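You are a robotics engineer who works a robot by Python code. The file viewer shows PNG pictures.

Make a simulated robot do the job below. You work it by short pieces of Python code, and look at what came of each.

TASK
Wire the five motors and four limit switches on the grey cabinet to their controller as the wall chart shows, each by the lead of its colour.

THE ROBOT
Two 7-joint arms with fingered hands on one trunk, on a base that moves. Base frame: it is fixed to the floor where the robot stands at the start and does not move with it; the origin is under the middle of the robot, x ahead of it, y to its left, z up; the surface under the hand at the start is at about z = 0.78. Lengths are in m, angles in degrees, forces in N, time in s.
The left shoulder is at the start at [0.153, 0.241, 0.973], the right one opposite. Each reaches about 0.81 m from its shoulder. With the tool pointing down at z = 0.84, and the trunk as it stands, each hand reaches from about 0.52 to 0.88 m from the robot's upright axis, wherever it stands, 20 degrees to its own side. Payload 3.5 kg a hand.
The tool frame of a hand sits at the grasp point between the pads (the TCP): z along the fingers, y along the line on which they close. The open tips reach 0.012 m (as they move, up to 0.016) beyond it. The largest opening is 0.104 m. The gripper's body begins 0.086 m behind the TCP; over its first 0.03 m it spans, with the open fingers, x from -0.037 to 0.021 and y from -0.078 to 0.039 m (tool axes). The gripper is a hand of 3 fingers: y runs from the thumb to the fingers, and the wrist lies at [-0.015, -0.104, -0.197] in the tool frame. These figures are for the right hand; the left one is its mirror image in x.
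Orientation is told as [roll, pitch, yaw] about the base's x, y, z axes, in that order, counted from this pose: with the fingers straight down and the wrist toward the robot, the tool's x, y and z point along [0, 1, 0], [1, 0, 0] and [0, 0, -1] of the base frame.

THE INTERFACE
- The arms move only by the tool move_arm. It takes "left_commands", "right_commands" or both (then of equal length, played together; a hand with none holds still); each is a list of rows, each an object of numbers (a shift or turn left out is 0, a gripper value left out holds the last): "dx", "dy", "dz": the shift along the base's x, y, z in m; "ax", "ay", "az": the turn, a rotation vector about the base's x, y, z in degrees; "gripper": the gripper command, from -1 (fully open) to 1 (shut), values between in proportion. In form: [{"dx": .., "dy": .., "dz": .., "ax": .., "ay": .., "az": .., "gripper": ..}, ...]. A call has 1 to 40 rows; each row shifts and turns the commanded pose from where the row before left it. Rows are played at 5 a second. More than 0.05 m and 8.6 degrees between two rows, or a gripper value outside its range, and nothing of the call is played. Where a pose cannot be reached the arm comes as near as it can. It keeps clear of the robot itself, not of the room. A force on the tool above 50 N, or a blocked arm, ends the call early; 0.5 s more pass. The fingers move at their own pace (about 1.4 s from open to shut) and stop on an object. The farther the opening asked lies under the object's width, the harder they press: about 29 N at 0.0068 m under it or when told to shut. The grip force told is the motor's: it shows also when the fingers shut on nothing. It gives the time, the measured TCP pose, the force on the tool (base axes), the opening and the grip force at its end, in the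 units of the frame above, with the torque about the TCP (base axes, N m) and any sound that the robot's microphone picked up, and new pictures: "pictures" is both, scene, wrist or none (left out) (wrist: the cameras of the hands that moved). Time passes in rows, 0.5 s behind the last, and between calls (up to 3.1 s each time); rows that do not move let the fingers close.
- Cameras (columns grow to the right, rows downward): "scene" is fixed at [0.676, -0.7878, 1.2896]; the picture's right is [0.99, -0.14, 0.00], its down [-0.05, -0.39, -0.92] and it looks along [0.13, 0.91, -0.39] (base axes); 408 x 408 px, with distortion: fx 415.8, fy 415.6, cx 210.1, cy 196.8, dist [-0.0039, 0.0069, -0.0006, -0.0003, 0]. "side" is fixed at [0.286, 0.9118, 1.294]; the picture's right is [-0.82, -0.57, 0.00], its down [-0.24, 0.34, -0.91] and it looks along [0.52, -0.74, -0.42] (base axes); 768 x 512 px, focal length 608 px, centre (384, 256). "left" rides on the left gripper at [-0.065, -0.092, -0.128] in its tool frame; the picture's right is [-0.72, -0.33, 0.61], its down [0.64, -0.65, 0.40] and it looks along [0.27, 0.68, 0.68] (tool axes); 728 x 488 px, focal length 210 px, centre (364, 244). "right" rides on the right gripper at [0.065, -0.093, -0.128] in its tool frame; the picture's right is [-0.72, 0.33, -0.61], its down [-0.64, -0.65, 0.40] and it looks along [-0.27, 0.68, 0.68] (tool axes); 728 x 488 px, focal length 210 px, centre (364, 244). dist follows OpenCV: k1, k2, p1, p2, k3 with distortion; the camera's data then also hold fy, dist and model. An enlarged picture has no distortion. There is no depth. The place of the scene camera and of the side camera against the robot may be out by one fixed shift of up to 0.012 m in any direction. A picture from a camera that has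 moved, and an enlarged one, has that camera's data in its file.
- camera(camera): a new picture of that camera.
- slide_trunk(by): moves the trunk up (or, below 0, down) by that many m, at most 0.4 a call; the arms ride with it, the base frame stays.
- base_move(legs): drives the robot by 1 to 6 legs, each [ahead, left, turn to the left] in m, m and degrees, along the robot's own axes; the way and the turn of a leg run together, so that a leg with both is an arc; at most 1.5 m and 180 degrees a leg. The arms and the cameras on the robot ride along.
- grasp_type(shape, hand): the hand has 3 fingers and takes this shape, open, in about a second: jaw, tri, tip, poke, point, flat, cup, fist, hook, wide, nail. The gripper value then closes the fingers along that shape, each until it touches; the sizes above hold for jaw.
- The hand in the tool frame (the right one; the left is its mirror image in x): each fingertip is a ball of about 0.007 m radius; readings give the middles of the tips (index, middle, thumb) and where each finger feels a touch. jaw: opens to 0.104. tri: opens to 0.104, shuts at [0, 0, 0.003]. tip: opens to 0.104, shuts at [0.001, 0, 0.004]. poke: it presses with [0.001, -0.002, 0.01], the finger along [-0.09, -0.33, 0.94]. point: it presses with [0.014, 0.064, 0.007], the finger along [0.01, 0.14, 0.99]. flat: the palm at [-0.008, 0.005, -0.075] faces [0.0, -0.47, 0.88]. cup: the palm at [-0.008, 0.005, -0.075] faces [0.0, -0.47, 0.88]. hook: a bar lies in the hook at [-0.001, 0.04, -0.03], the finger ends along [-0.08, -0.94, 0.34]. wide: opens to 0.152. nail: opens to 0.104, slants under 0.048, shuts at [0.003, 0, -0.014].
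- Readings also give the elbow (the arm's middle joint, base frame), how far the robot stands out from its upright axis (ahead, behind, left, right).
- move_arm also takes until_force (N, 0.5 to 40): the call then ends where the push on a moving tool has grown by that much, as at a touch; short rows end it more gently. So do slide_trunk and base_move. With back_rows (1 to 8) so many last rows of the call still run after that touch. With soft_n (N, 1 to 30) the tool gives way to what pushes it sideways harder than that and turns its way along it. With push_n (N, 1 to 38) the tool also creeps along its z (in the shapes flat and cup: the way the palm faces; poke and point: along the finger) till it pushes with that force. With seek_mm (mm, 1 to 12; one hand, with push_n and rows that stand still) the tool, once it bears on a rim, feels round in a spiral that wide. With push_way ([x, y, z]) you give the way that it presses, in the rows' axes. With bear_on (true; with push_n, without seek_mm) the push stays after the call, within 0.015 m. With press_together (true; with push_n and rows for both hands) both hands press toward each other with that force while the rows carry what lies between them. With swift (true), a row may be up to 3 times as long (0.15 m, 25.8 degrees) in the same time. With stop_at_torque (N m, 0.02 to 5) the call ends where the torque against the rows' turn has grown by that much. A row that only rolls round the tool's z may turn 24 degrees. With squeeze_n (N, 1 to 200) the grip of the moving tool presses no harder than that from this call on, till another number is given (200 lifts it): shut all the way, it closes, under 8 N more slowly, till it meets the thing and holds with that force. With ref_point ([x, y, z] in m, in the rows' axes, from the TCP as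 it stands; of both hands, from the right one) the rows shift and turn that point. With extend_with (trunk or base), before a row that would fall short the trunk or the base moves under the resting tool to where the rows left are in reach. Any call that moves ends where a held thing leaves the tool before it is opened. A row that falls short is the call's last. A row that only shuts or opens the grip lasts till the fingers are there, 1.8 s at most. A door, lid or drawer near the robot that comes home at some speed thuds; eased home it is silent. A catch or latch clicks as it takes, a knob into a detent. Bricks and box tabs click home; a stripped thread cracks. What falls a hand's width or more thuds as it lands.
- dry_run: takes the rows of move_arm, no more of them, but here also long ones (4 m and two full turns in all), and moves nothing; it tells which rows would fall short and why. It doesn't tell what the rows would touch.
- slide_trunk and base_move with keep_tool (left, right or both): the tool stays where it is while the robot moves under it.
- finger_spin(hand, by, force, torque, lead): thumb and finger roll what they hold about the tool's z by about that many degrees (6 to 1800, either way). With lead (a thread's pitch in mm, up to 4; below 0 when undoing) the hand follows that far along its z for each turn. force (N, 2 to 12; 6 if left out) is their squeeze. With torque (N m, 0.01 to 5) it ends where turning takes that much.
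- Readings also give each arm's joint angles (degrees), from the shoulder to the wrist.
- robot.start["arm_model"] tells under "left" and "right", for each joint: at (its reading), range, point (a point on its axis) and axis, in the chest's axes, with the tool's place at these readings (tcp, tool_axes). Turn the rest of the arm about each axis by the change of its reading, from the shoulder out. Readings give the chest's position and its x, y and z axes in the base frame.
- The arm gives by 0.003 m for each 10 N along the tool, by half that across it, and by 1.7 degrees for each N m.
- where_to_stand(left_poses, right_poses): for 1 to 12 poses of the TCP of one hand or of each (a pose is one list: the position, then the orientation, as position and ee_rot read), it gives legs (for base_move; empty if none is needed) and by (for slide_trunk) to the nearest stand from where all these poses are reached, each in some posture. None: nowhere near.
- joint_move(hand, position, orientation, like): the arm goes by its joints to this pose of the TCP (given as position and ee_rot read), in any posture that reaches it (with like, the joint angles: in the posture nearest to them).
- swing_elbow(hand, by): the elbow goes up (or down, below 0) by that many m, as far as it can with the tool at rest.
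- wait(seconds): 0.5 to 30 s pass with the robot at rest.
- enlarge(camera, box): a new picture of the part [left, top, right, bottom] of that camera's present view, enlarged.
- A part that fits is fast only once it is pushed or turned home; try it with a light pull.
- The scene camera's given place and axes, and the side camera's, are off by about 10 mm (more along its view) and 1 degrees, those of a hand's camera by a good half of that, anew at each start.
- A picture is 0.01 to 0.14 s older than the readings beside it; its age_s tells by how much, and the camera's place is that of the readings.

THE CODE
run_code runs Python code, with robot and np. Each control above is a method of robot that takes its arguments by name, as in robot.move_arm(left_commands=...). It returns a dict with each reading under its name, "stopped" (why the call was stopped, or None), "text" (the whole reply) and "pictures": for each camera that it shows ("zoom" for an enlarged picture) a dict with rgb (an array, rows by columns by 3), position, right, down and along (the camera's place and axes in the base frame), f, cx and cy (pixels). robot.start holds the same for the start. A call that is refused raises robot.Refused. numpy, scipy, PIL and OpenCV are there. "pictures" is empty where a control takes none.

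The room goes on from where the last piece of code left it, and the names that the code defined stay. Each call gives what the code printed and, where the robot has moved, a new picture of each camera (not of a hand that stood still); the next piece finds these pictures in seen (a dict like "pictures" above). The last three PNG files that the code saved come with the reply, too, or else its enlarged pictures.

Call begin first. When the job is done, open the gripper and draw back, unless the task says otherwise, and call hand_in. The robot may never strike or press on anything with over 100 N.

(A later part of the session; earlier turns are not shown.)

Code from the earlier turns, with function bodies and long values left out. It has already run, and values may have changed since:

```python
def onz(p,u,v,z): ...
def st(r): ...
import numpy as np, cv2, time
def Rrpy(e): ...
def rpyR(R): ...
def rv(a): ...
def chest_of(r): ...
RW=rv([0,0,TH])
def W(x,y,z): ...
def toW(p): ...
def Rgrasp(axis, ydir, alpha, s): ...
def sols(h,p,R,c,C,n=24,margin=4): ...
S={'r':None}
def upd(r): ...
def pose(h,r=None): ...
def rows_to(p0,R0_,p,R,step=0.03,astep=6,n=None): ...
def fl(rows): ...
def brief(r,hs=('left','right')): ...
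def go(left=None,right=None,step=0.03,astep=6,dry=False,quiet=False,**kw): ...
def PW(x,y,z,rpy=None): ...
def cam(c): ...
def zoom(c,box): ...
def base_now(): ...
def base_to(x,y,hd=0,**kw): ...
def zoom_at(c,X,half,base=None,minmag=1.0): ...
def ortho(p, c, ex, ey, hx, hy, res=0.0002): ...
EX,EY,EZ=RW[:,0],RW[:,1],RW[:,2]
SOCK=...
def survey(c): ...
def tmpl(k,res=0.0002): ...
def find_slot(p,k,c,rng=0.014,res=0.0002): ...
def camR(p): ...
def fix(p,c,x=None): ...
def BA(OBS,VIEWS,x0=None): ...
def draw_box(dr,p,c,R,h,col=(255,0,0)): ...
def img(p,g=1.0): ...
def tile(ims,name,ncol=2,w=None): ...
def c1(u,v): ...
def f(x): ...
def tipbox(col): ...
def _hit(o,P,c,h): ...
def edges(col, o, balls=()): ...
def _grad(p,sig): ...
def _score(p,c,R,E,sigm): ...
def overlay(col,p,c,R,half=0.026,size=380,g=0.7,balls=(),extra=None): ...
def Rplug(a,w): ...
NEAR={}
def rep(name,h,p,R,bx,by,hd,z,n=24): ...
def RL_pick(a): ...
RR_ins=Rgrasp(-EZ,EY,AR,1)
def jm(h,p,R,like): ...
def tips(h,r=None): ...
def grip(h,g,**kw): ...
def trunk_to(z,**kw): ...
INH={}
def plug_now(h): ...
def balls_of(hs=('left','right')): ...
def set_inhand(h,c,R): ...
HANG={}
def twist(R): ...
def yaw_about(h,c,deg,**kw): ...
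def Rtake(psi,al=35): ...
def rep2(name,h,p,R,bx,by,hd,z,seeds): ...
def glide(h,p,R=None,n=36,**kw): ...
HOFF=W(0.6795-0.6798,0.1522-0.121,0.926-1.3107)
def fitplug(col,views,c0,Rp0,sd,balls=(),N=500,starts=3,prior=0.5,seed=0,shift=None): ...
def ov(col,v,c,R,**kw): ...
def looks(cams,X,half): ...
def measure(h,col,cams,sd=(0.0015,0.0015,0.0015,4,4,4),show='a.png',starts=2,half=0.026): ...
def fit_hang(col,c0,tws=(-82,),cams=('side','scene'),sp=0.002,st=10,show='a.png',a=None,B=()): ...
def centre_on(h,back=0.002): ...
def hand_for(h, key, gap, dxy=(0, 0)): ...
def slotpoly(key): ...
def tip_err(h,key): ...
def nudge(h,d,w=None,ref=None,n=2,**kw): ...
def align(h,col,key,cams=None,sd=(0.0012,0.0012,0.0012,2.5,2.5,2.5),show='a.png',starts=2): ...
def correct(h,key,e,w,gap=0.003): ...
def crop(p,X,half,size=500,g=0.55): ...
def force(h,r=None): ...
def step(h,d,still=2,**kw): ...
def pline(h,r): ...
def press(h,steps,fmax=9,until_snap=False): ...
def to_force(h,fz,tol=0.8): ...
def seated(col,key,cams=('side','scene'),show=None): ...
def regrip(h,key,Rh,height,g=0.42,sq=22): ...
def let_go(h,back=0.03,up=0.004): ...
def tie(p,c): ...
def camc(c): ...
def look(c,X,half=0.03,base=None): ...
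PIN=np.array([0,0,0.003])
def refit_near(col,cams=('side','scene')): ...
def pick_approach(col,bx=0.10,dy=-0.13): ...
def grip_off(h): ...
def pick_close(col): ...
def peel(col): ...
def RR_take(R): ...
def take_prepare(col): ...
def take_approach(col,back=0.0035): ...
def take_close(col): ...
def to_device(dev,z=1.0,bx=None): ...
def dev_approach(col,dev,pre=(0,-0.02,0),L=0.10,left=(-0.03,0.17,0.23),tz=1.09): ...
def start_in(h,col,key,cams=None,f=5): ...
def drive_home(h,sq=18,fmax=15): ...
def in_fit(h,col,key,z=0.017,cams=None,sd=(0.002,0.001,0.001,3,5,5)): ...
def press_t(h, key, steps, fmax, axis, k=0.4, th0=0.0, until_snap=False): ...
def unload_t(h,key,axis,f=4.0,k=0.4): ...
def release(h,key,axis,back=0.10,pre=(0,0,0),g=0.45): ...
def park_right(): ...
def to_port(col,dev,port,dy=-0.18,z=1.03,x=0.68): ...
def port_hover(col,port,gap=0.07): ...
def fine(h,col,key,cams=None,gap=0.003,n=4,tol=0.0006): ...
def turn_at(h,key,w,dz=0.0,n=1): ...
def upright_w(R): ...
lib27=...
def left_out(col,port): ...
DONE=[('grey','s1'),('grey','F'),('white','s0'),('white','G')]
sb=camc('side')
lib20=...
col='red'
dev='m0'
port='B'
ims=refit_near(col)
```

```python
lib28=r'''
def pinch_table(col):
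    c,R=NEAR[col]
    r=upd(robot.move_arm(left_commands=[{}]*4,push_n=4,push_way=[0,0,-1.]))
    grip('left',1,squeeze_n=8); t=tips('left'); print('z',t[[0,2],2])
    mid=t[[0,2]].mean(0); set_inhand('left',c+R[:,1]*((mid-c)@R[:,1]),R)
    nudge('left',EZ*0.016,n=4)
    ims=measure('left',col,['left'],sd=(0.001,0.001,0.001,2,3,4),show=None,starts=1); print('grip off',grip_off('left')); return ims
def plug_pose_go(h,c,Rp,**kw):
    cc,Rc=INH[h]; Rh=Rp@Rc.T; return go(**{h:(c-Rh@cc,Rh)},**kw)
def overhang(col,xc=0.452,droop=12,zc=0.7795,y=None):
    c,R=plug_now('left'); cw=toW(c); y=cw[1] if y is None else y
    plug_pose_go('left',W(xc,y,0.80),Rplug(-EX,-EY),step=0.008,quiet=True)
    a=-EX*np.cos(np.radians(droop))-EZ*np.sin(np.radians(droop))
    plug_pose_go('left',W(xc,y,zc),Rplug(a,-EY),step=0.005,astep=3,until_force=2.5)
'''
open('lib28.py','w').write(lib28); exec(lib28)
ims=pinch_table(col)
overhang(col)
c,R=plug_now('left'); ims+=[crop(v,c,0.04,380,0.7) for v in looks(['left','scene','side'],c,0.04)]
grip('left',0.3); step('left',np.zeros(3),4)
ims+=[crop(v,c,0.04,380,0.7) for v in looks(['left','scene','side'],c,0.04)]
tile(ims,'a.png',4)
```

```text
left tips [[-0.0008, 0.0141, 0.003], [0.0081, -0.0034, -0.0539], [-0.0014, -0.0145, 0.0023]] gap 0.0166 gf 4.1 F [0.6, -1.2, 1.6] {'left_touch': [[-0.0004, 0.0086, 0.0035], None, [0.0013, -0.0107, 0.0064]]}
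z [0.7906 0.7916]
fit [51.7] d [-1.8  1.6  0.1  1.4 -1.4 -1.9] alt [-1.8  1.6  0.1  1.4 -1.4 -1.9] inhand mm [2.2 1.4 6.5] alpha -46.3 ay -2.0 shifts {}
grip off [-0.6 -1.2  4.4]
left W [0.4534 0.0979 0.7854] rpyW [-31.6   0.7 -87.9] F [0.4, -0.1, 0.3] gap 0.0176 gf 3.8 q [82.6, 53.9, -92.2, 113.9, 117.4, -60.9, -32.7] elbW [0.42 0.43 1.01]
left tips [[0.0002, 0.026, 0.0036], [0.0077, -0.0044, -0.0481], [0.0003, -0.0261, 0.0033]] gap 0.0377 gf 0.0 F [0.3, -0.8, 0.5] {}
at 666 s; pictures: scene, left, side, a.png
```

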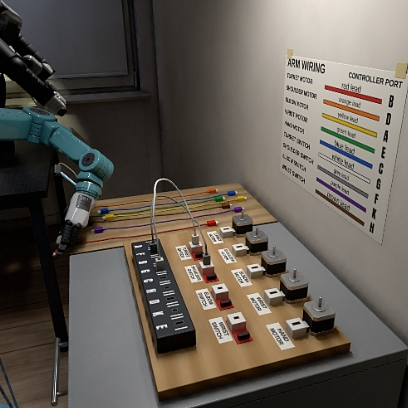

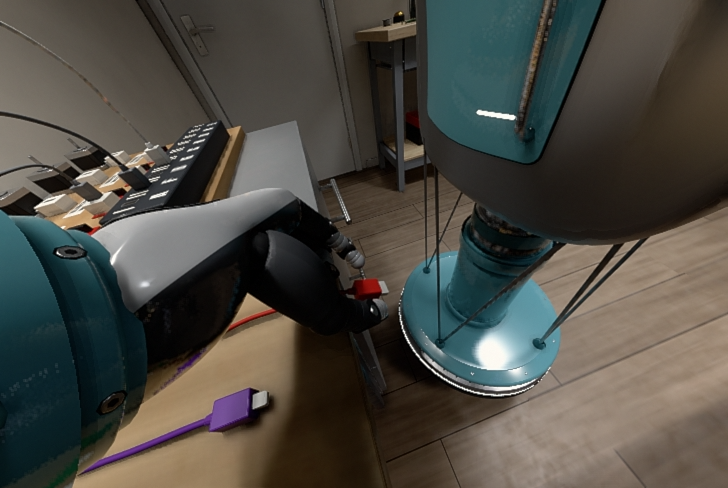

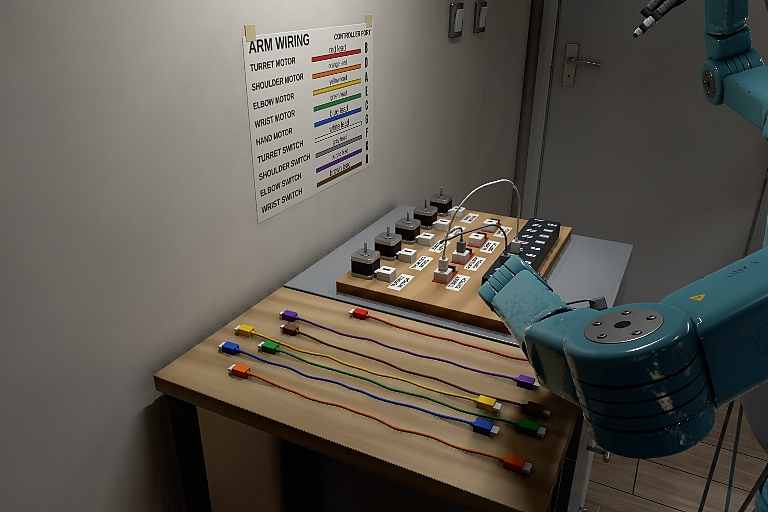

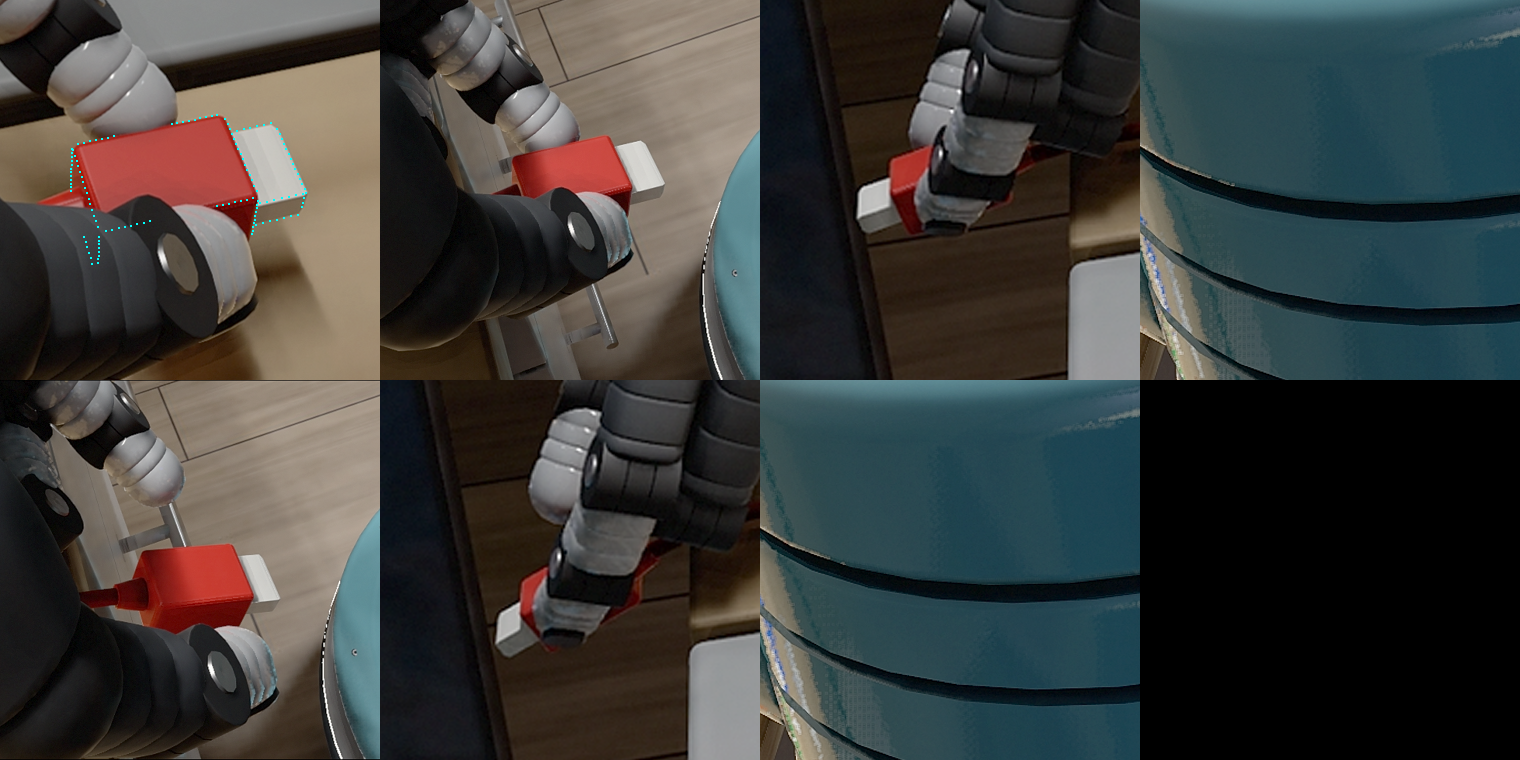

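```python
lib28+=r'''
def fit_free(col,c0,R0_,cams,sd,h):
    vs=looks(cams,c0,0.03); B=balls_of([h])
    c,R,b=fitplug(col,vs,c0,R0_,sd,B,starts=2,prior=0.25,shift=[0 if v['cam']==h else 0.0008 for v in vs])
    print('free',toW(c),'axis',np.round(toW(R[:,0]),2),'w',np.round(toW(R[:,1]),2),[round(float(x[0])) for x in b],{v['cam']:np.round(toW(v['shift'])*1e3,1).tolist() for v in vs if v['cam']!=h})
    HANG['c'],HANG['R']=c,R
    return [ov(col,v,c,R,balls=B) for v in vs]
def repinch(col,al=38,back=0.003,cams=('left','scene')):
    c,R=plug_now('left'); R0_=rv(-EY*15)@R; c0=c-EZ*0.005+EX*0.002
    ims=fit_free(col,c0,R0_,cams,(0.002,0.002,0.003,4,8,4),'left')
    c,R=HANG['c'],HANG['R']; Rh=Rgrasp(R[:,0],R[:,1]*np.sign(-R[:,1]@EY),al,-1)
    go(left=(c-R[:,0]*back-Rh@PIN,Rh),step=0.004,astep=3)
    for it in range(3):
        step('left',np.zeros(3),1)
        i2=fit_free(col,HANG['c'],HANG['R'],cams,(0.0012,0.0012,0.0012,3,3,3),'left')
        e=HANG['c']-HANG['R'][:,0]*back-tips('left')[[0,2]].mean(0); el=e@HANG['R']; print('  e (a,w,t) mm',np.round(el*1e3,1))
        if abs(el[0])<0.002 and abs(el[2])<0.0012 and abs(el[1])<0.003: break
        nudge('left',e*0.7)
    return ims+i2
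def repinch_close(col):
    set_inhand('left',HANG['c'],HANG['R'])
    grip('left',0.5,squeeze_n=5); grip('left',1,squeeze_n=5); step('left',np.zeros(3)); grip('left',1,squeeze_n=9)
    ims=measure('left',col,['left','scene'],show=None,sd=(0.0015,0.0015,0.0015,3,4,4)); print('grip off',grip_off('left')); return ims
'''
open('lib28.py','w').write(lib28); exec(lib28)
print(np.round(toW((rv(-EY*15)@plug_now('left')[1])[:,0]),2))
tile(repinch(col),'a.png',4)
```

```text
[-0.89  0.   -0.45]
free [0.453  0.097  0.7719] axis [-0.91  0.01 -0.41] w [-0.01 -1.   -0.01] [107, 107] {'scene': [0.2, 0.3, 0.5]}
left W [0.4569 0.0979 0.7746] rpyW [-27.8   0.7 -90.5] F [0.4, 0.0, -0.1] gap 0.038 gf 0.0 q [82.3, 53.3, -92.5, 114.5, 114.1, -60.1, -34.5] elbW [0.42 0.43 1.01]
free [0.4544 0.0975 0.7712] axis [-0.92  0.02 -0.4 ] w [-0.01 -1.   -0.01] [134, 134] {'scene': [-0.9, 0.5, 1.0]}
  e (a,w,t) mm [-1.9  0.5  0.4]
at 667 s; pictures: scene, left, side, a.png
```

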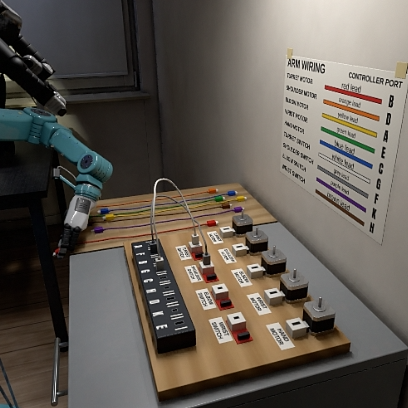

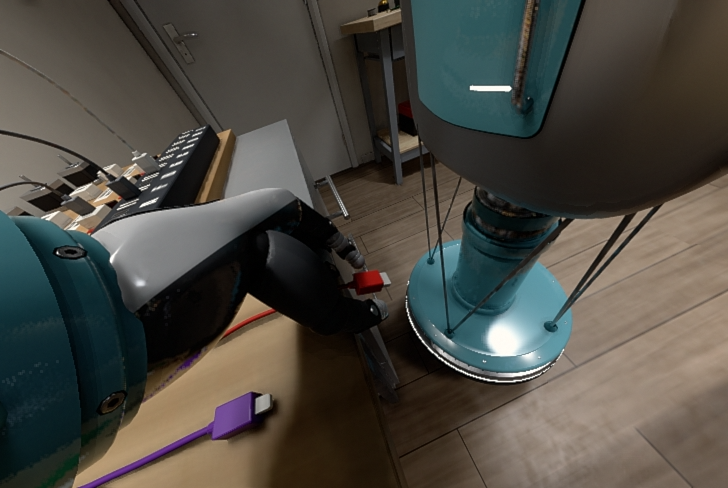

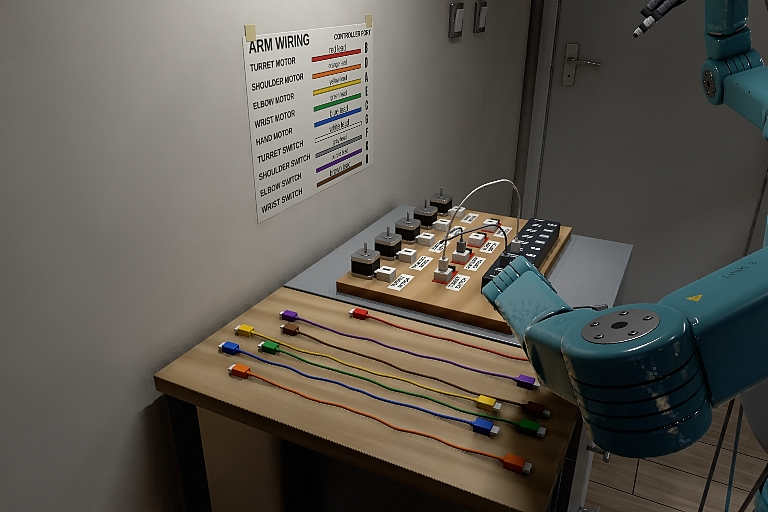

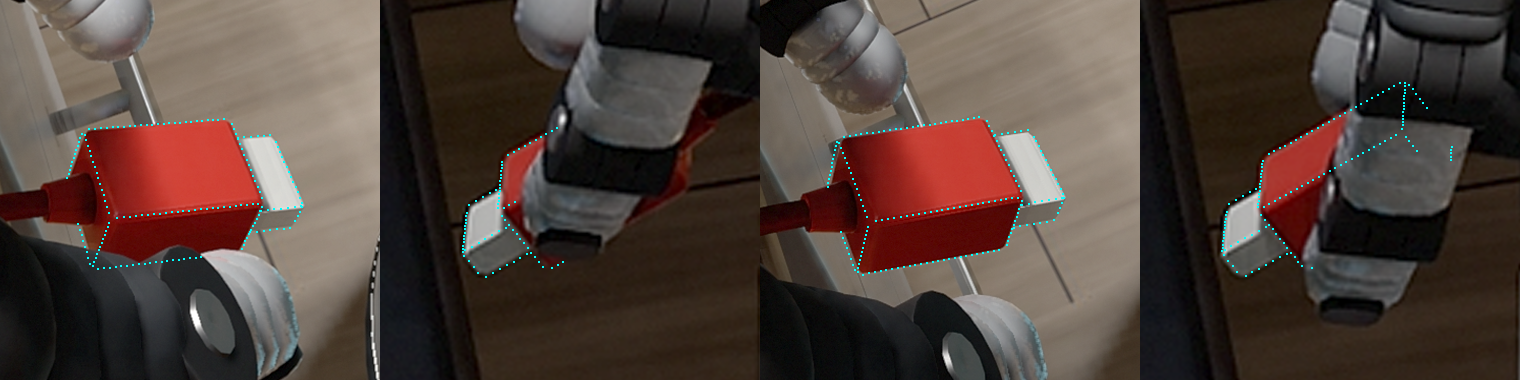

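```python
lib29=r'''
def peel(col):
    y=toW(plug_now('left')[0])[1]
    nudge('left',EZ*0.04,n=5)
    go(left=PW(0.50,y,0.95,[-45,0,-90]),step=0.012,quiet=True)
    go(left=PW(0.58,y-0.015,1.05,[-55,0,-45]),step=0.012,astep=4,quiet=True)
    go(left=PW(0.66,y-0.025,1.16,[-75,0,-15]),step=0.01,astep=3,quiet=True)
    go(left=PW(0.68,y-0.028,1.24,[-90,0,0]),step=0.008,astep=3,quiet=True)
    go(left=PW(0.69,y-0.028,1.31,[-90,0,0]),step=0.008,astep=3)
    trunk_to(1.17)
def to_station(col):
    base_to(0.11,0.17,keep_tool='left')
    glide('left',W(0.695,0.045,1.385),n=int(np.clip(np.linalg.norm(pose('left')[0]-W(0.695,0.045,1.385))/0.006,12,36))); upd(robot.wait(seconds=3))
    return fit_hang(col,pose('left')[0]+HOFF,(-60,0,60),sp=0.004,st=18,show=None)
def take_prepare(col):
    R=HANG['R']; Rt=RR_take(R); psi=rpyR(RW.T@Rt)[2]-90; print('psi',round(psi)); cw=toW(HANG['c'])
    grip('right',0.3,squeeze_n=5)
    go(right=(W(0.56,cw[1]-0.03,1.12),RR_ins),step=0.025,astep=5,quiet=True)
    go(right=(W(cw[0]-0.11,cw[1]-0.05*np.sin(np.radians(psi)),1.02),Rt),step=0.02,astep=5)
'''
open('lib29.py','w').write(lib29); exec(lib29)
ims=repinch_close(col)
peel(col)
ims+=to_station(col)
ims+=measure('left',col,['left'],show=None,sd=(0.001,0.0005,0.001,2,4,2)); print(grip_off('left'))
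tile(ims,'a.png',5,w=300)
```

```text
left tips [[0.0002, 0.0174, 0.0044], [0.0089, -0.0046, -0.0484], [-0.0001, -0.0189, 0.0018]] gap 0.0259 gf 0.1 F [-0.4, 0.0, 0.6] {}
left tips [[-0.0009, 0.0107, 0.0033], [0.0096, -0.0026, -0.0518], [0.0004, -0.0146, 0.0028]] gap 0.0119 gf 4.9 F [0.2, 0.1, 0.0] {'left_touch': [[-0.0012, 0.0062, 0.0037], None, [0.0007, -0.0095, 0.0031]]}
left tips [[-0.0009, 0.0107, 0.0033], [0.009, -0.0018, -0.059], [-0.0002, -0.0142, 0.0032]] gap 0.0088 gf 8.9 F [-0.2, 0.5, -0.8] {'left_touch': [[-0.0014, 0.0063, 0.0034], None, [-0.0012, -0.0088, 0.0031]]}
fit [103.2, 100.9] d [ 0.5 -1.5  0.2  0.7 -0.5 -2.5] alt [ 0.5 -1.5  0.1  0.3 -0.2 -2.4] inhand mm [-1.2 -1.1  4.3] alpha -39.1 ay -2.8 shifts {'scene': [-0.9, 0.5, 1.1]}
grip off [-1.2 -0.8  0.2]
left W [0.6901 0.0708 1.3112] rpyW [-89.9  -0.1  -0. ] F [0.2, -1.1, -0.8] gap 0.011 gf 9.1 q [138.6, 55.9, -95.9, 99.6, 133.6, -20.3, 71.2] elbW [0.39 0.44 1.19]
chest [0.1884, -0.0105, 1.1706] None
base [0.1137 0.1657 0.4   ] None
left W [0.6946 0.0452 1.3842] rpyW [-90.2   0.1   0. ] F [0.1, -0.3, -0.2] gap 0.0116 gf 9.2 q [107.5, 13.5, -61.2, 80.9, 63.2, -35.3, 116.1] elbW [0.49 0.46 1.22]
hang [0.6964 0.0853 1.0031] twist -69.2 axis [ 0.001  0.044 -0.999] [(161, -69), (106, 21), (79, 10)] {'side': [0.1, 0.0, 0.0], 'scene': [-0.1, 0.0, -0.0]}
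fit [57.6, 57.6] d [-0.3  0.2 -0.1 -1.4 -4.3 -1.3] alt [-0.3  0.2 -0.1 -1.4 -4.3 -1.2] inhand mm [-0.9 -0.9  4.2] alpha -43.4 ay -4.0 shifts {}
[-1.2 -0.7  0.6]
at 700 s; pictures: scene, right, left, side, a.png
```

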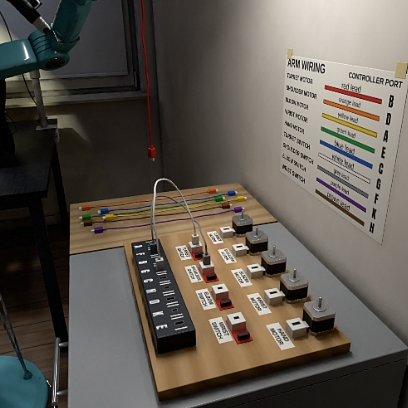

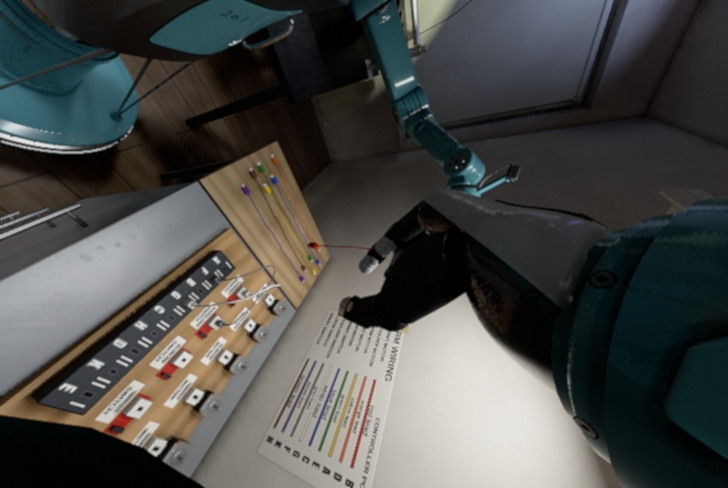

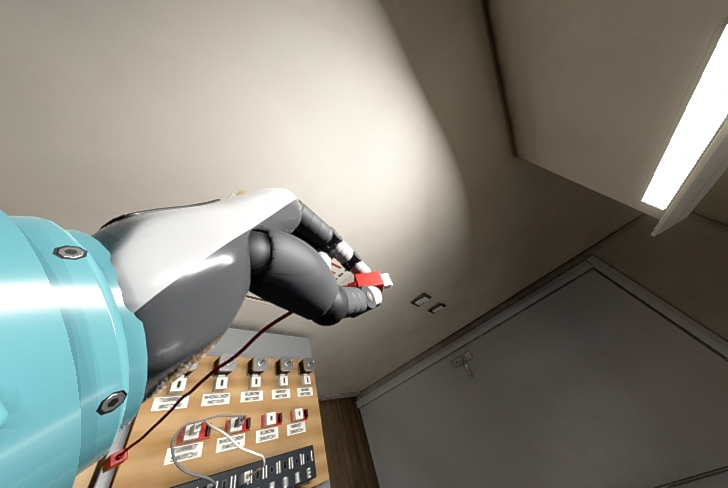

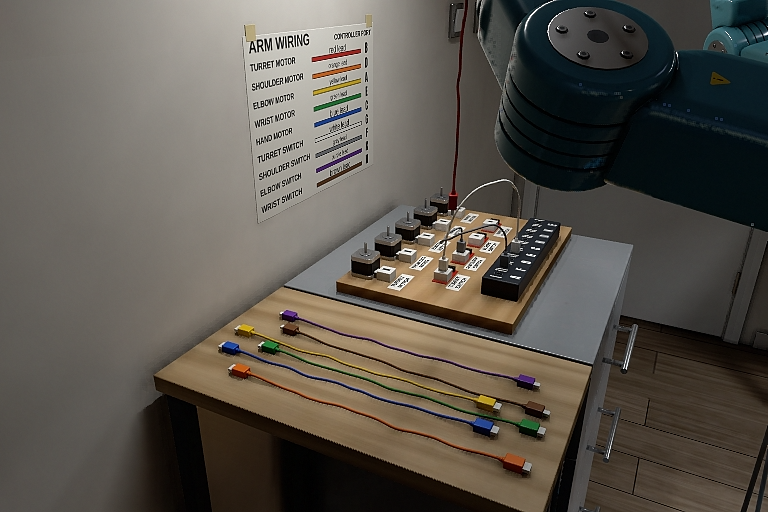

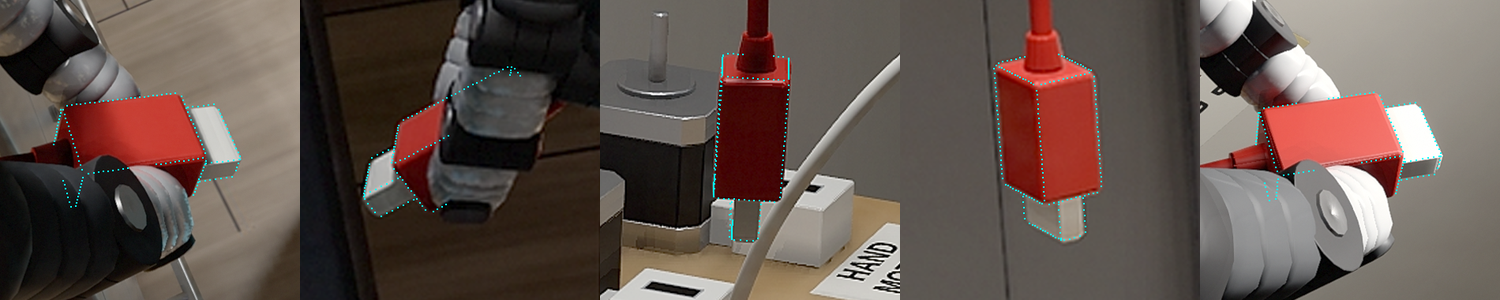

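```python
take_prepare(col); tile(take_approach(col),'a.png',3)
```

```text
psi -69
right tips [[-0.0006, 0.0253, 0.004], [-0.009, -0.0032, -0.047], [0.0, -0.0258, 0.0027]] gap 0.0334 gf 0.1 F [0.6, -0.5, 0.5] {'left_touch': [[-0.0009, 0.0056, 0.0042], None, [0.0, -0.0085, 0.0027]]}
right W [0.5868 0.1334 1.0189] rpyW [-32.7  -1.   20.7] F [0.5, -0.7, -0.3] gap 0.0335 gf 0.1 q [106.7, 9.7, -91.0, 113.5, 52.6, -109.1, 65.8] elbW [ 0.49 -0.09  1.2 ]
right W [0.6946 0.0875 1.0078] rpyW [-32.6  -1.1  20.7] F [1.2, 0.2, 0.6] gap 0.0335 gf 0.2 q [108.0, 16.8, -97.0, 97.9, 49.4, -90.0, 51.4] elbW [ 0.49 -0.13  1.2 ]
hang [0.6965 0.0791 1.002 ] twist -69.6 axis [ 0.005  0.012 -1.   ] [(217, -70)] {'side': [1.1, 0.3, 0.2], 'scene': [-0.2, 0.5, 1.5], 'right': [0.0, 0.0, 0.0]}
  e (a,w,t) mm [0.  6.5 1. ]
hang [0.6965 0.0795 1.0026] twist -72.1 axis [ 0.007 -0.005 -1.   ] [(240, -72)] {'side': [-0.0, 0.1, -0.3], 'scene': [-0.9, 0.3, 0.5], 'right': [0.0, 0.0, 0.0]}
  e (a,w,t) mm [-0.2  1.8  1.7]
hang [0.6954 0.0779 1.0019] twist -73.4 axis [ 0.006 -0.004 -1.   ] [(239, -73)] {'side': [0.3, 0.1, 0.1], 'scene': [-0.3, 0.4, 1.0], 'right': [0.0, 0.0, 0.0]}
  e (a,w,t) mm [0.7 2.3 0.6]
hang [0.6957 0.0788 1.0024] twist -72.3 axis [ 0.006 -0.003 -1.   ] [(239, -72)] {'side': [-0.0, -0.2, 0.4], 'scene': [-0.4, 0.3, 0.7], 'right': [0.0, 0.0, 0.0]}
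  e (a,w,t) mm [-1.1  0.1  0.8]
at 723 s; pictures: scene, right, side, a.png
```

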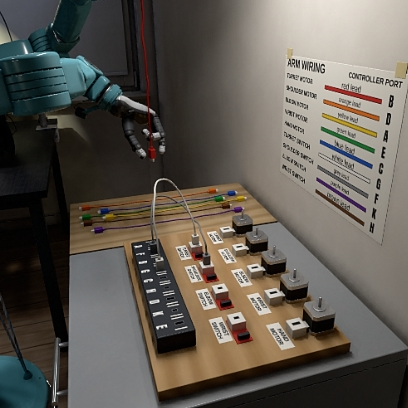

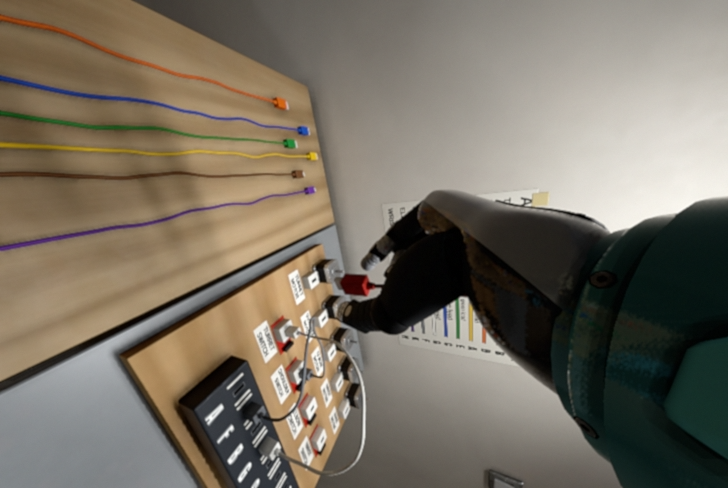

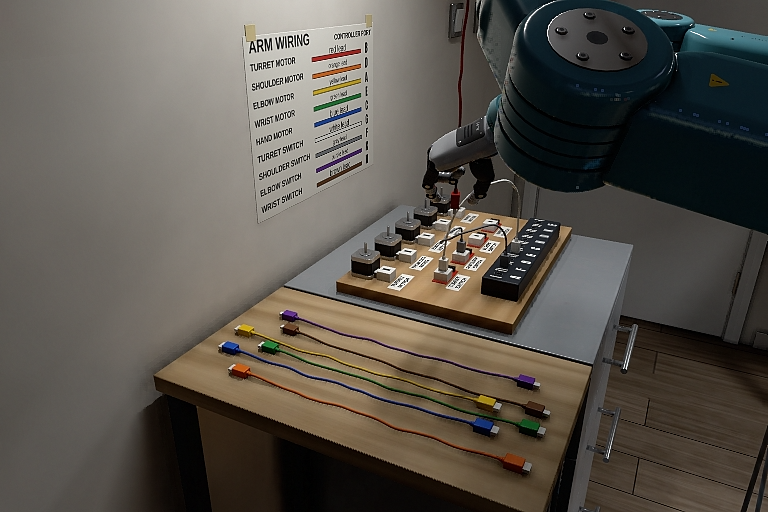

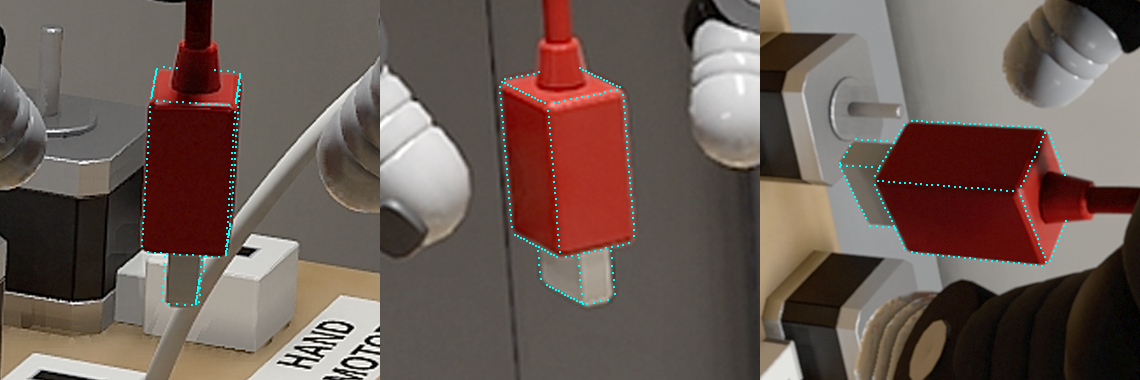

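```python
lib30=r'''
def to_device(dev,lift=0.05):
    d=toW(SOCK[dev]); bx=0.11 if dev[0]=='s' else 0.14
    pr=pose('right')[0]+EZ*lift+EX*(0.08 if dev[0]=='m' else 0.03)
    go(left=(pose('right')[0]+EY*0.12+EZ*(0.22+lift)+EX*0.03,RW@Rrpy([-75,0,0])),step=0.015,quiet=True)
    go(right=(pr,hand_for('right',dev,0)[1]),step=0.015,astep=4,quiet=True)
    base_to(bx,d[1]+0.10); brief(S['r'])
def dev_approach(col,dev,pre=(0,-0.03,0),L=0.02,left=(-0.05,0.15,0.25),tz=1.09,h=0.03):
    pf,Rf=hand_for('right',dev,0.012)
    pp=pf-Rf[:,2]*L+RW@np.array(pre)+EZ*h; pr=pose('right')[0]
    hi=pp.copy(); hi[2]=max(pr[2],pp[2])
    pl=SOCK[dev]+RW@np.array(left); Rl=RW@Rrpy([-70,0,0])
    go(right=(hi,Rf),left=(pl+EZ*(hi[2]-pf[2]),Rl),step=0.012,quiet=True)
    dz=S['r']['chest position'][2]-tz
    if dz>0.01: r=upd(robot.slide_trunk(by=-float(min(dz,hi[2]-pp[2]+0.01))))
    r=go(right=(pp,Rf),left=(pl+EZ*(pp[2]-pf[2]),Rl),step=0.008,until_force=3)
    if not r['stopped']: r=go(right=(pf,Rf),left=(pl,Rl),step=0.006,until_force=3)
    return r
def wide_view(X,half=0.13,name='b.png',cams=('side','scene','left','right')):
    tile([img(v,0.7) for v in looks(cams,X,half)],name,2)
'''
open('lib30.py','w').write(lib30); exec(lib30)
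ims=take_close(col); tile(ims,'a.png',3)
to_device(dev)
dev_approach(col,dev,pre=(0,-0.03,0),L=0.0)
wide_view(W(0.76,-0.06,0.9))
```

```text
right tips [[0.0002, 0.015, 0.0038], [-0.0097, -0.0037, -0.0496], [-0.0003, -0.0183, 0.002]] gap 0.0246 gf 0.0 F [0.7, -0.5, -0.5] {'left_touch': [[-0.0013, 0.0056, 0.0036], None, [-0.0016, -0.0088, 0.0029]]}
right tips [[0.0016, 0.0103, 0.0037], [-0.0074, -0.0033, -0.0525], [0.0001, -0.0122, 0.0026]] gap 0.0083 gf 4.7 F [0.4, -0.4, 0.4] {'left_touch': [[-0.0022, 0.0058, 0.0039], None, [-0.0011, -0.0086, 0.0035]], 'right_touch': [[0.0009, 0.0061, 0.0047], None, [-0.0005, -0.0058, 0.003]]}
right tips [[0.0004, 0.0101, 0.0048], [-0.0078, -0.0015, -0.0582], [0.0001, -0.0122, 0.0026]] gap 0.0059 gf 8.8 F [-0.3, -0.3, -0.9] {'left_touch': [[-0.0024, 0.0056, 0.0038], None, [-0.0006, -0.0094, 0.0024]], 'right_touch': [[0.0006, 0.006, 0.0045], None, [0.0, -0.0052, 0.0043]]}
fit [176.9, 176.9] d [ 0.2 -0.  -1.  -2.2 -3.4  0.8] alt [ 0.2 -0.1 -1.  -2.2 -3.5  0.8] inhand mm [ 1.1 -0.1  5.6] alpha 31.7 ay -4.3 shifts {'side': [0.2, -0.0, 0.3], 'scene': [-0.2, 0.2, 0.6]}
grip off [-1.9 -0.3  1.1]
base [0.1392 0.0903 0.5   ] None
left W [0.7516 0.1237 1.277 ] rpyW [-74.8   0.2   0.1] F [0.2, -0.5, -0.8] gap 0.0122 gf 9.2 q [99.0, 36.2, -60.7, 88.3, 89.7, -41.3, 80.2] elbW [0.47 0.49 1.18]
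right W [0.803  0.0053 1.058 ] rpyW [-31.5  -4.1  91.2] F [-0.3, 0.0, -1.3] gap 0.009 gf 9.1 q [102.3, 30.9, -83.1, 72.9, 105.8, -50.6, -62.9] elbW [ 0.5  -0.28  1.18]
left W [0.799  0.1403 1.0973] rpyW [-70.1  -0.1  -0.2] F [-0.4, 0.2, -0.5] gap 0.0122 gf 9.5 q [77.6, 25.2, -32.4, 88.4, 72.5, -57.2, 65.3] elbW [0.5  0.45 0.98]
right W [ 0.848  -0.0409  0.8863] rpyW [-31.8  -4.7  90.8] F [-0.1, -0.4, 0.3] gap 0.009 gf 9.6 q [76.0, 24.7, -40.8, 68.5, 77.7, -66.6, -75.7] elbW [ 0.51 -0.26  0.97]
left W [0.7989 0.1377 1.0721] rpyW [-70.1  -0.1  -0.2] F [0.3, -0.3, 0.3] gap 0.0109 gf 9.4 q [74.2, 25.3, -32.6, 89.2, 71.9, -55.0, 63.7] elbW [0.5  0.45 0.97]
right W [ 0.8483 -0.0133  0.854 ] rpyW [-31.7  -4.1  91.3] F [0.6, -0.2, -0.9] gap 0.009 gf 9.1 q [74.0, 21.3, -42.7, 66.8, 75.1, -63.3, -75.9] elbW [ 0.51 -0.24  0.96]
at 746 s; pictures: scene, right, left, side, a.png, b.png
```

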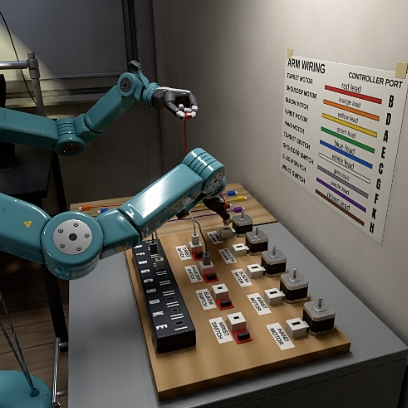

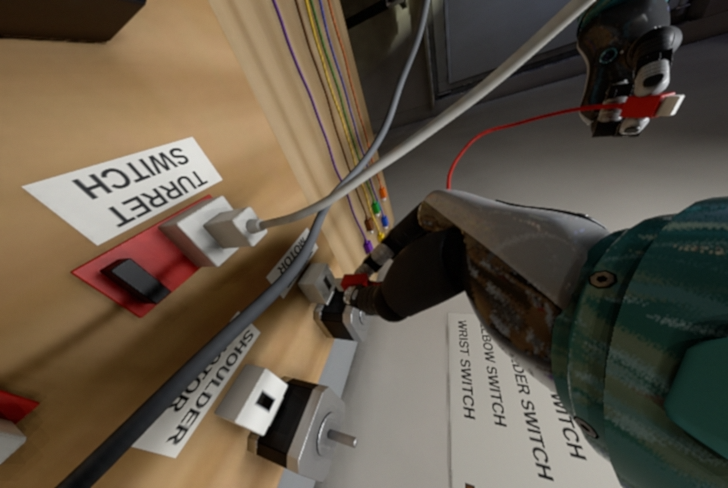

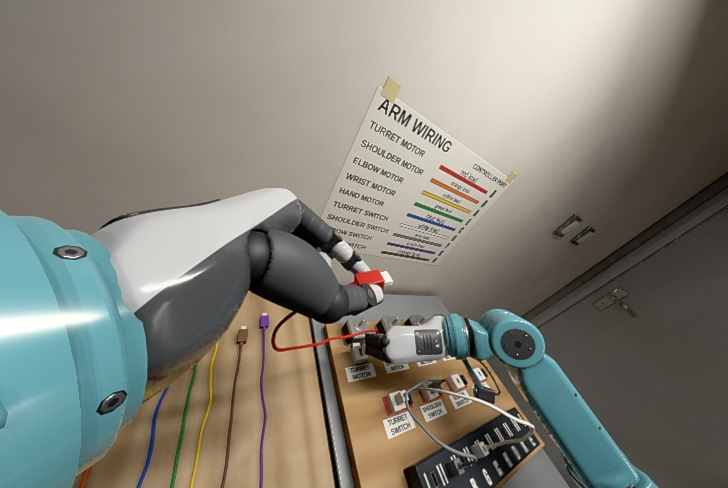

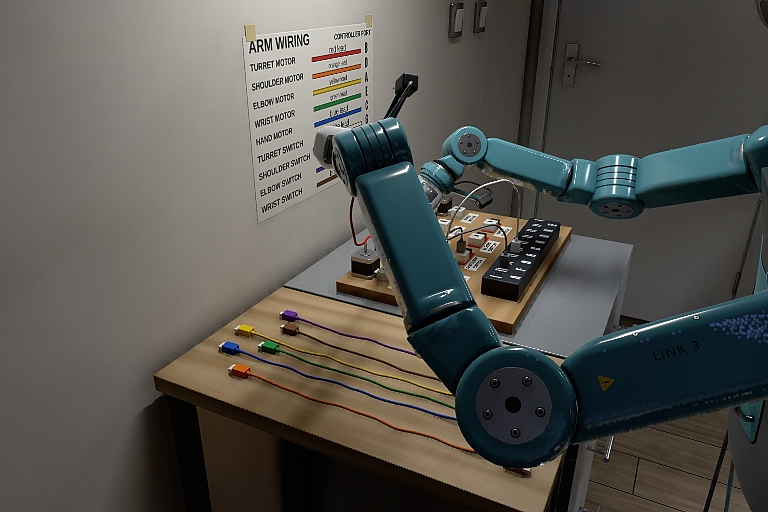

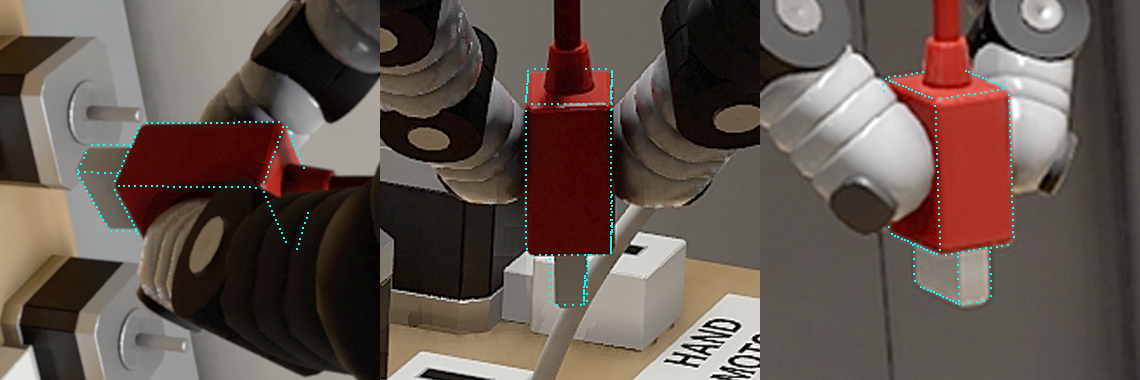

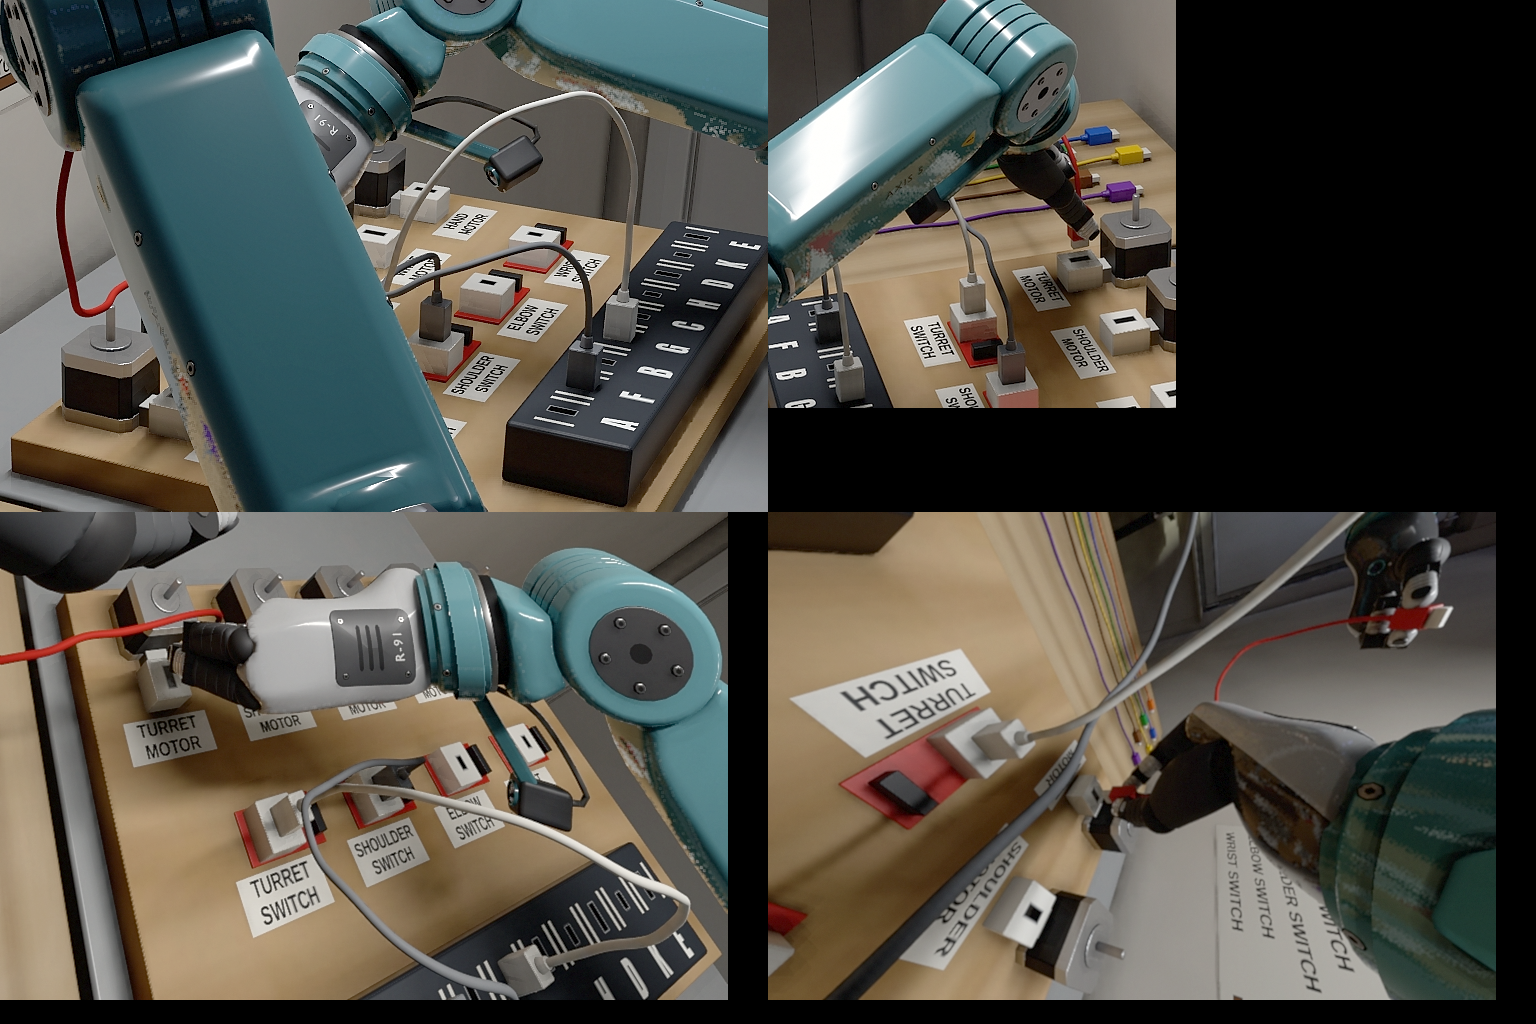

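```python
nudge('left',EZ*0.025-EX*0.01,n=3)
r=upd(robot.swing_elbow(hand='left',by=0.2)); brief(r,['left'])
ims=fine('right',col,dev); tile(ims,'a.png',3)
```

```text
left W [0.7902 0.1366 1.0968] rpyW [-69.9  -0.3  -0.1] F [0.2, 0.1, 0.6] gap 0.0108 gf 9.0 q [127.2, 40.5, -111.7, 91.3, 135.2, -11.0, 48.5] elbW [0.48 0.51 1.17]
align [142.4, 139.6] d [-0.8 -0.2  0.8 -2.3 -0.6  0.9] alt [-0.8 -0.1  0.8 -1.9 -0.4  0.5] {'right': (0.92, [-1.1, 0.7, -0.6])} 
   tip err mm [-0.3  -1.12 10.52] rot fix [ 0.8  0.9 -2.7] inhand [ 2.  -0.1  4.6] tips [0.0004, 0.0101, 0.0048] [-0.0001, -0.0119, 0.0031]
align [130.8, 130.4] d [-0.4  1.   1.   0.3 -0.  -0.2] alt [-0.3  1.   1.  -0.4  0.5 -0.3] {'right': (0.83, [-0.8, 1.3, 0.4])} 
   tip err mm [-0.31 -0.74  3.51] rot fix [ 0.3  0.4 -0.5] inhand [1.5 0.3 4.1] tips [0.0004, 0.0101, 0.0048] [-0.0001, -0.0119, 0.0031]
align [138.9, 138.7] d [ 0.2  0.7  1.5 -1.8  0.4 -0.4] alt [ 0.2  0.7  1.5 -1.9  0.4 -0.5] {'right': (0.81, [-1.3, 1.3, -0.3])} 
   tip err mm [-0.16  0.63  2.58] rot fix [-0.1 -0.  -2.4] inhand [2.2 0.2 4.1] tips [0.0004, 0.0101, 0.0048] [-0.0001, -0.0119, 0.0031]
align [133.0, 131.6] d [ 0.1  1.6  1.1  1.2 -0.3  0.1] alt [ 0.1  1.7  1.1  0.7 -0.2  0.4] {'right': (0.85, [-0.6, 0.4, -0.4])} 
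   tip err mm [-0.03  0.11  3.33] rot fix [0.2 0.  0.6] inhand [ 1.6 -0.5  5.1] tips [0.0004, 0.0101, 0.0048] [-0.0001, -0.0119, 0.0031]
at 753 s; pictures: scene, right, left, side, a.png
```

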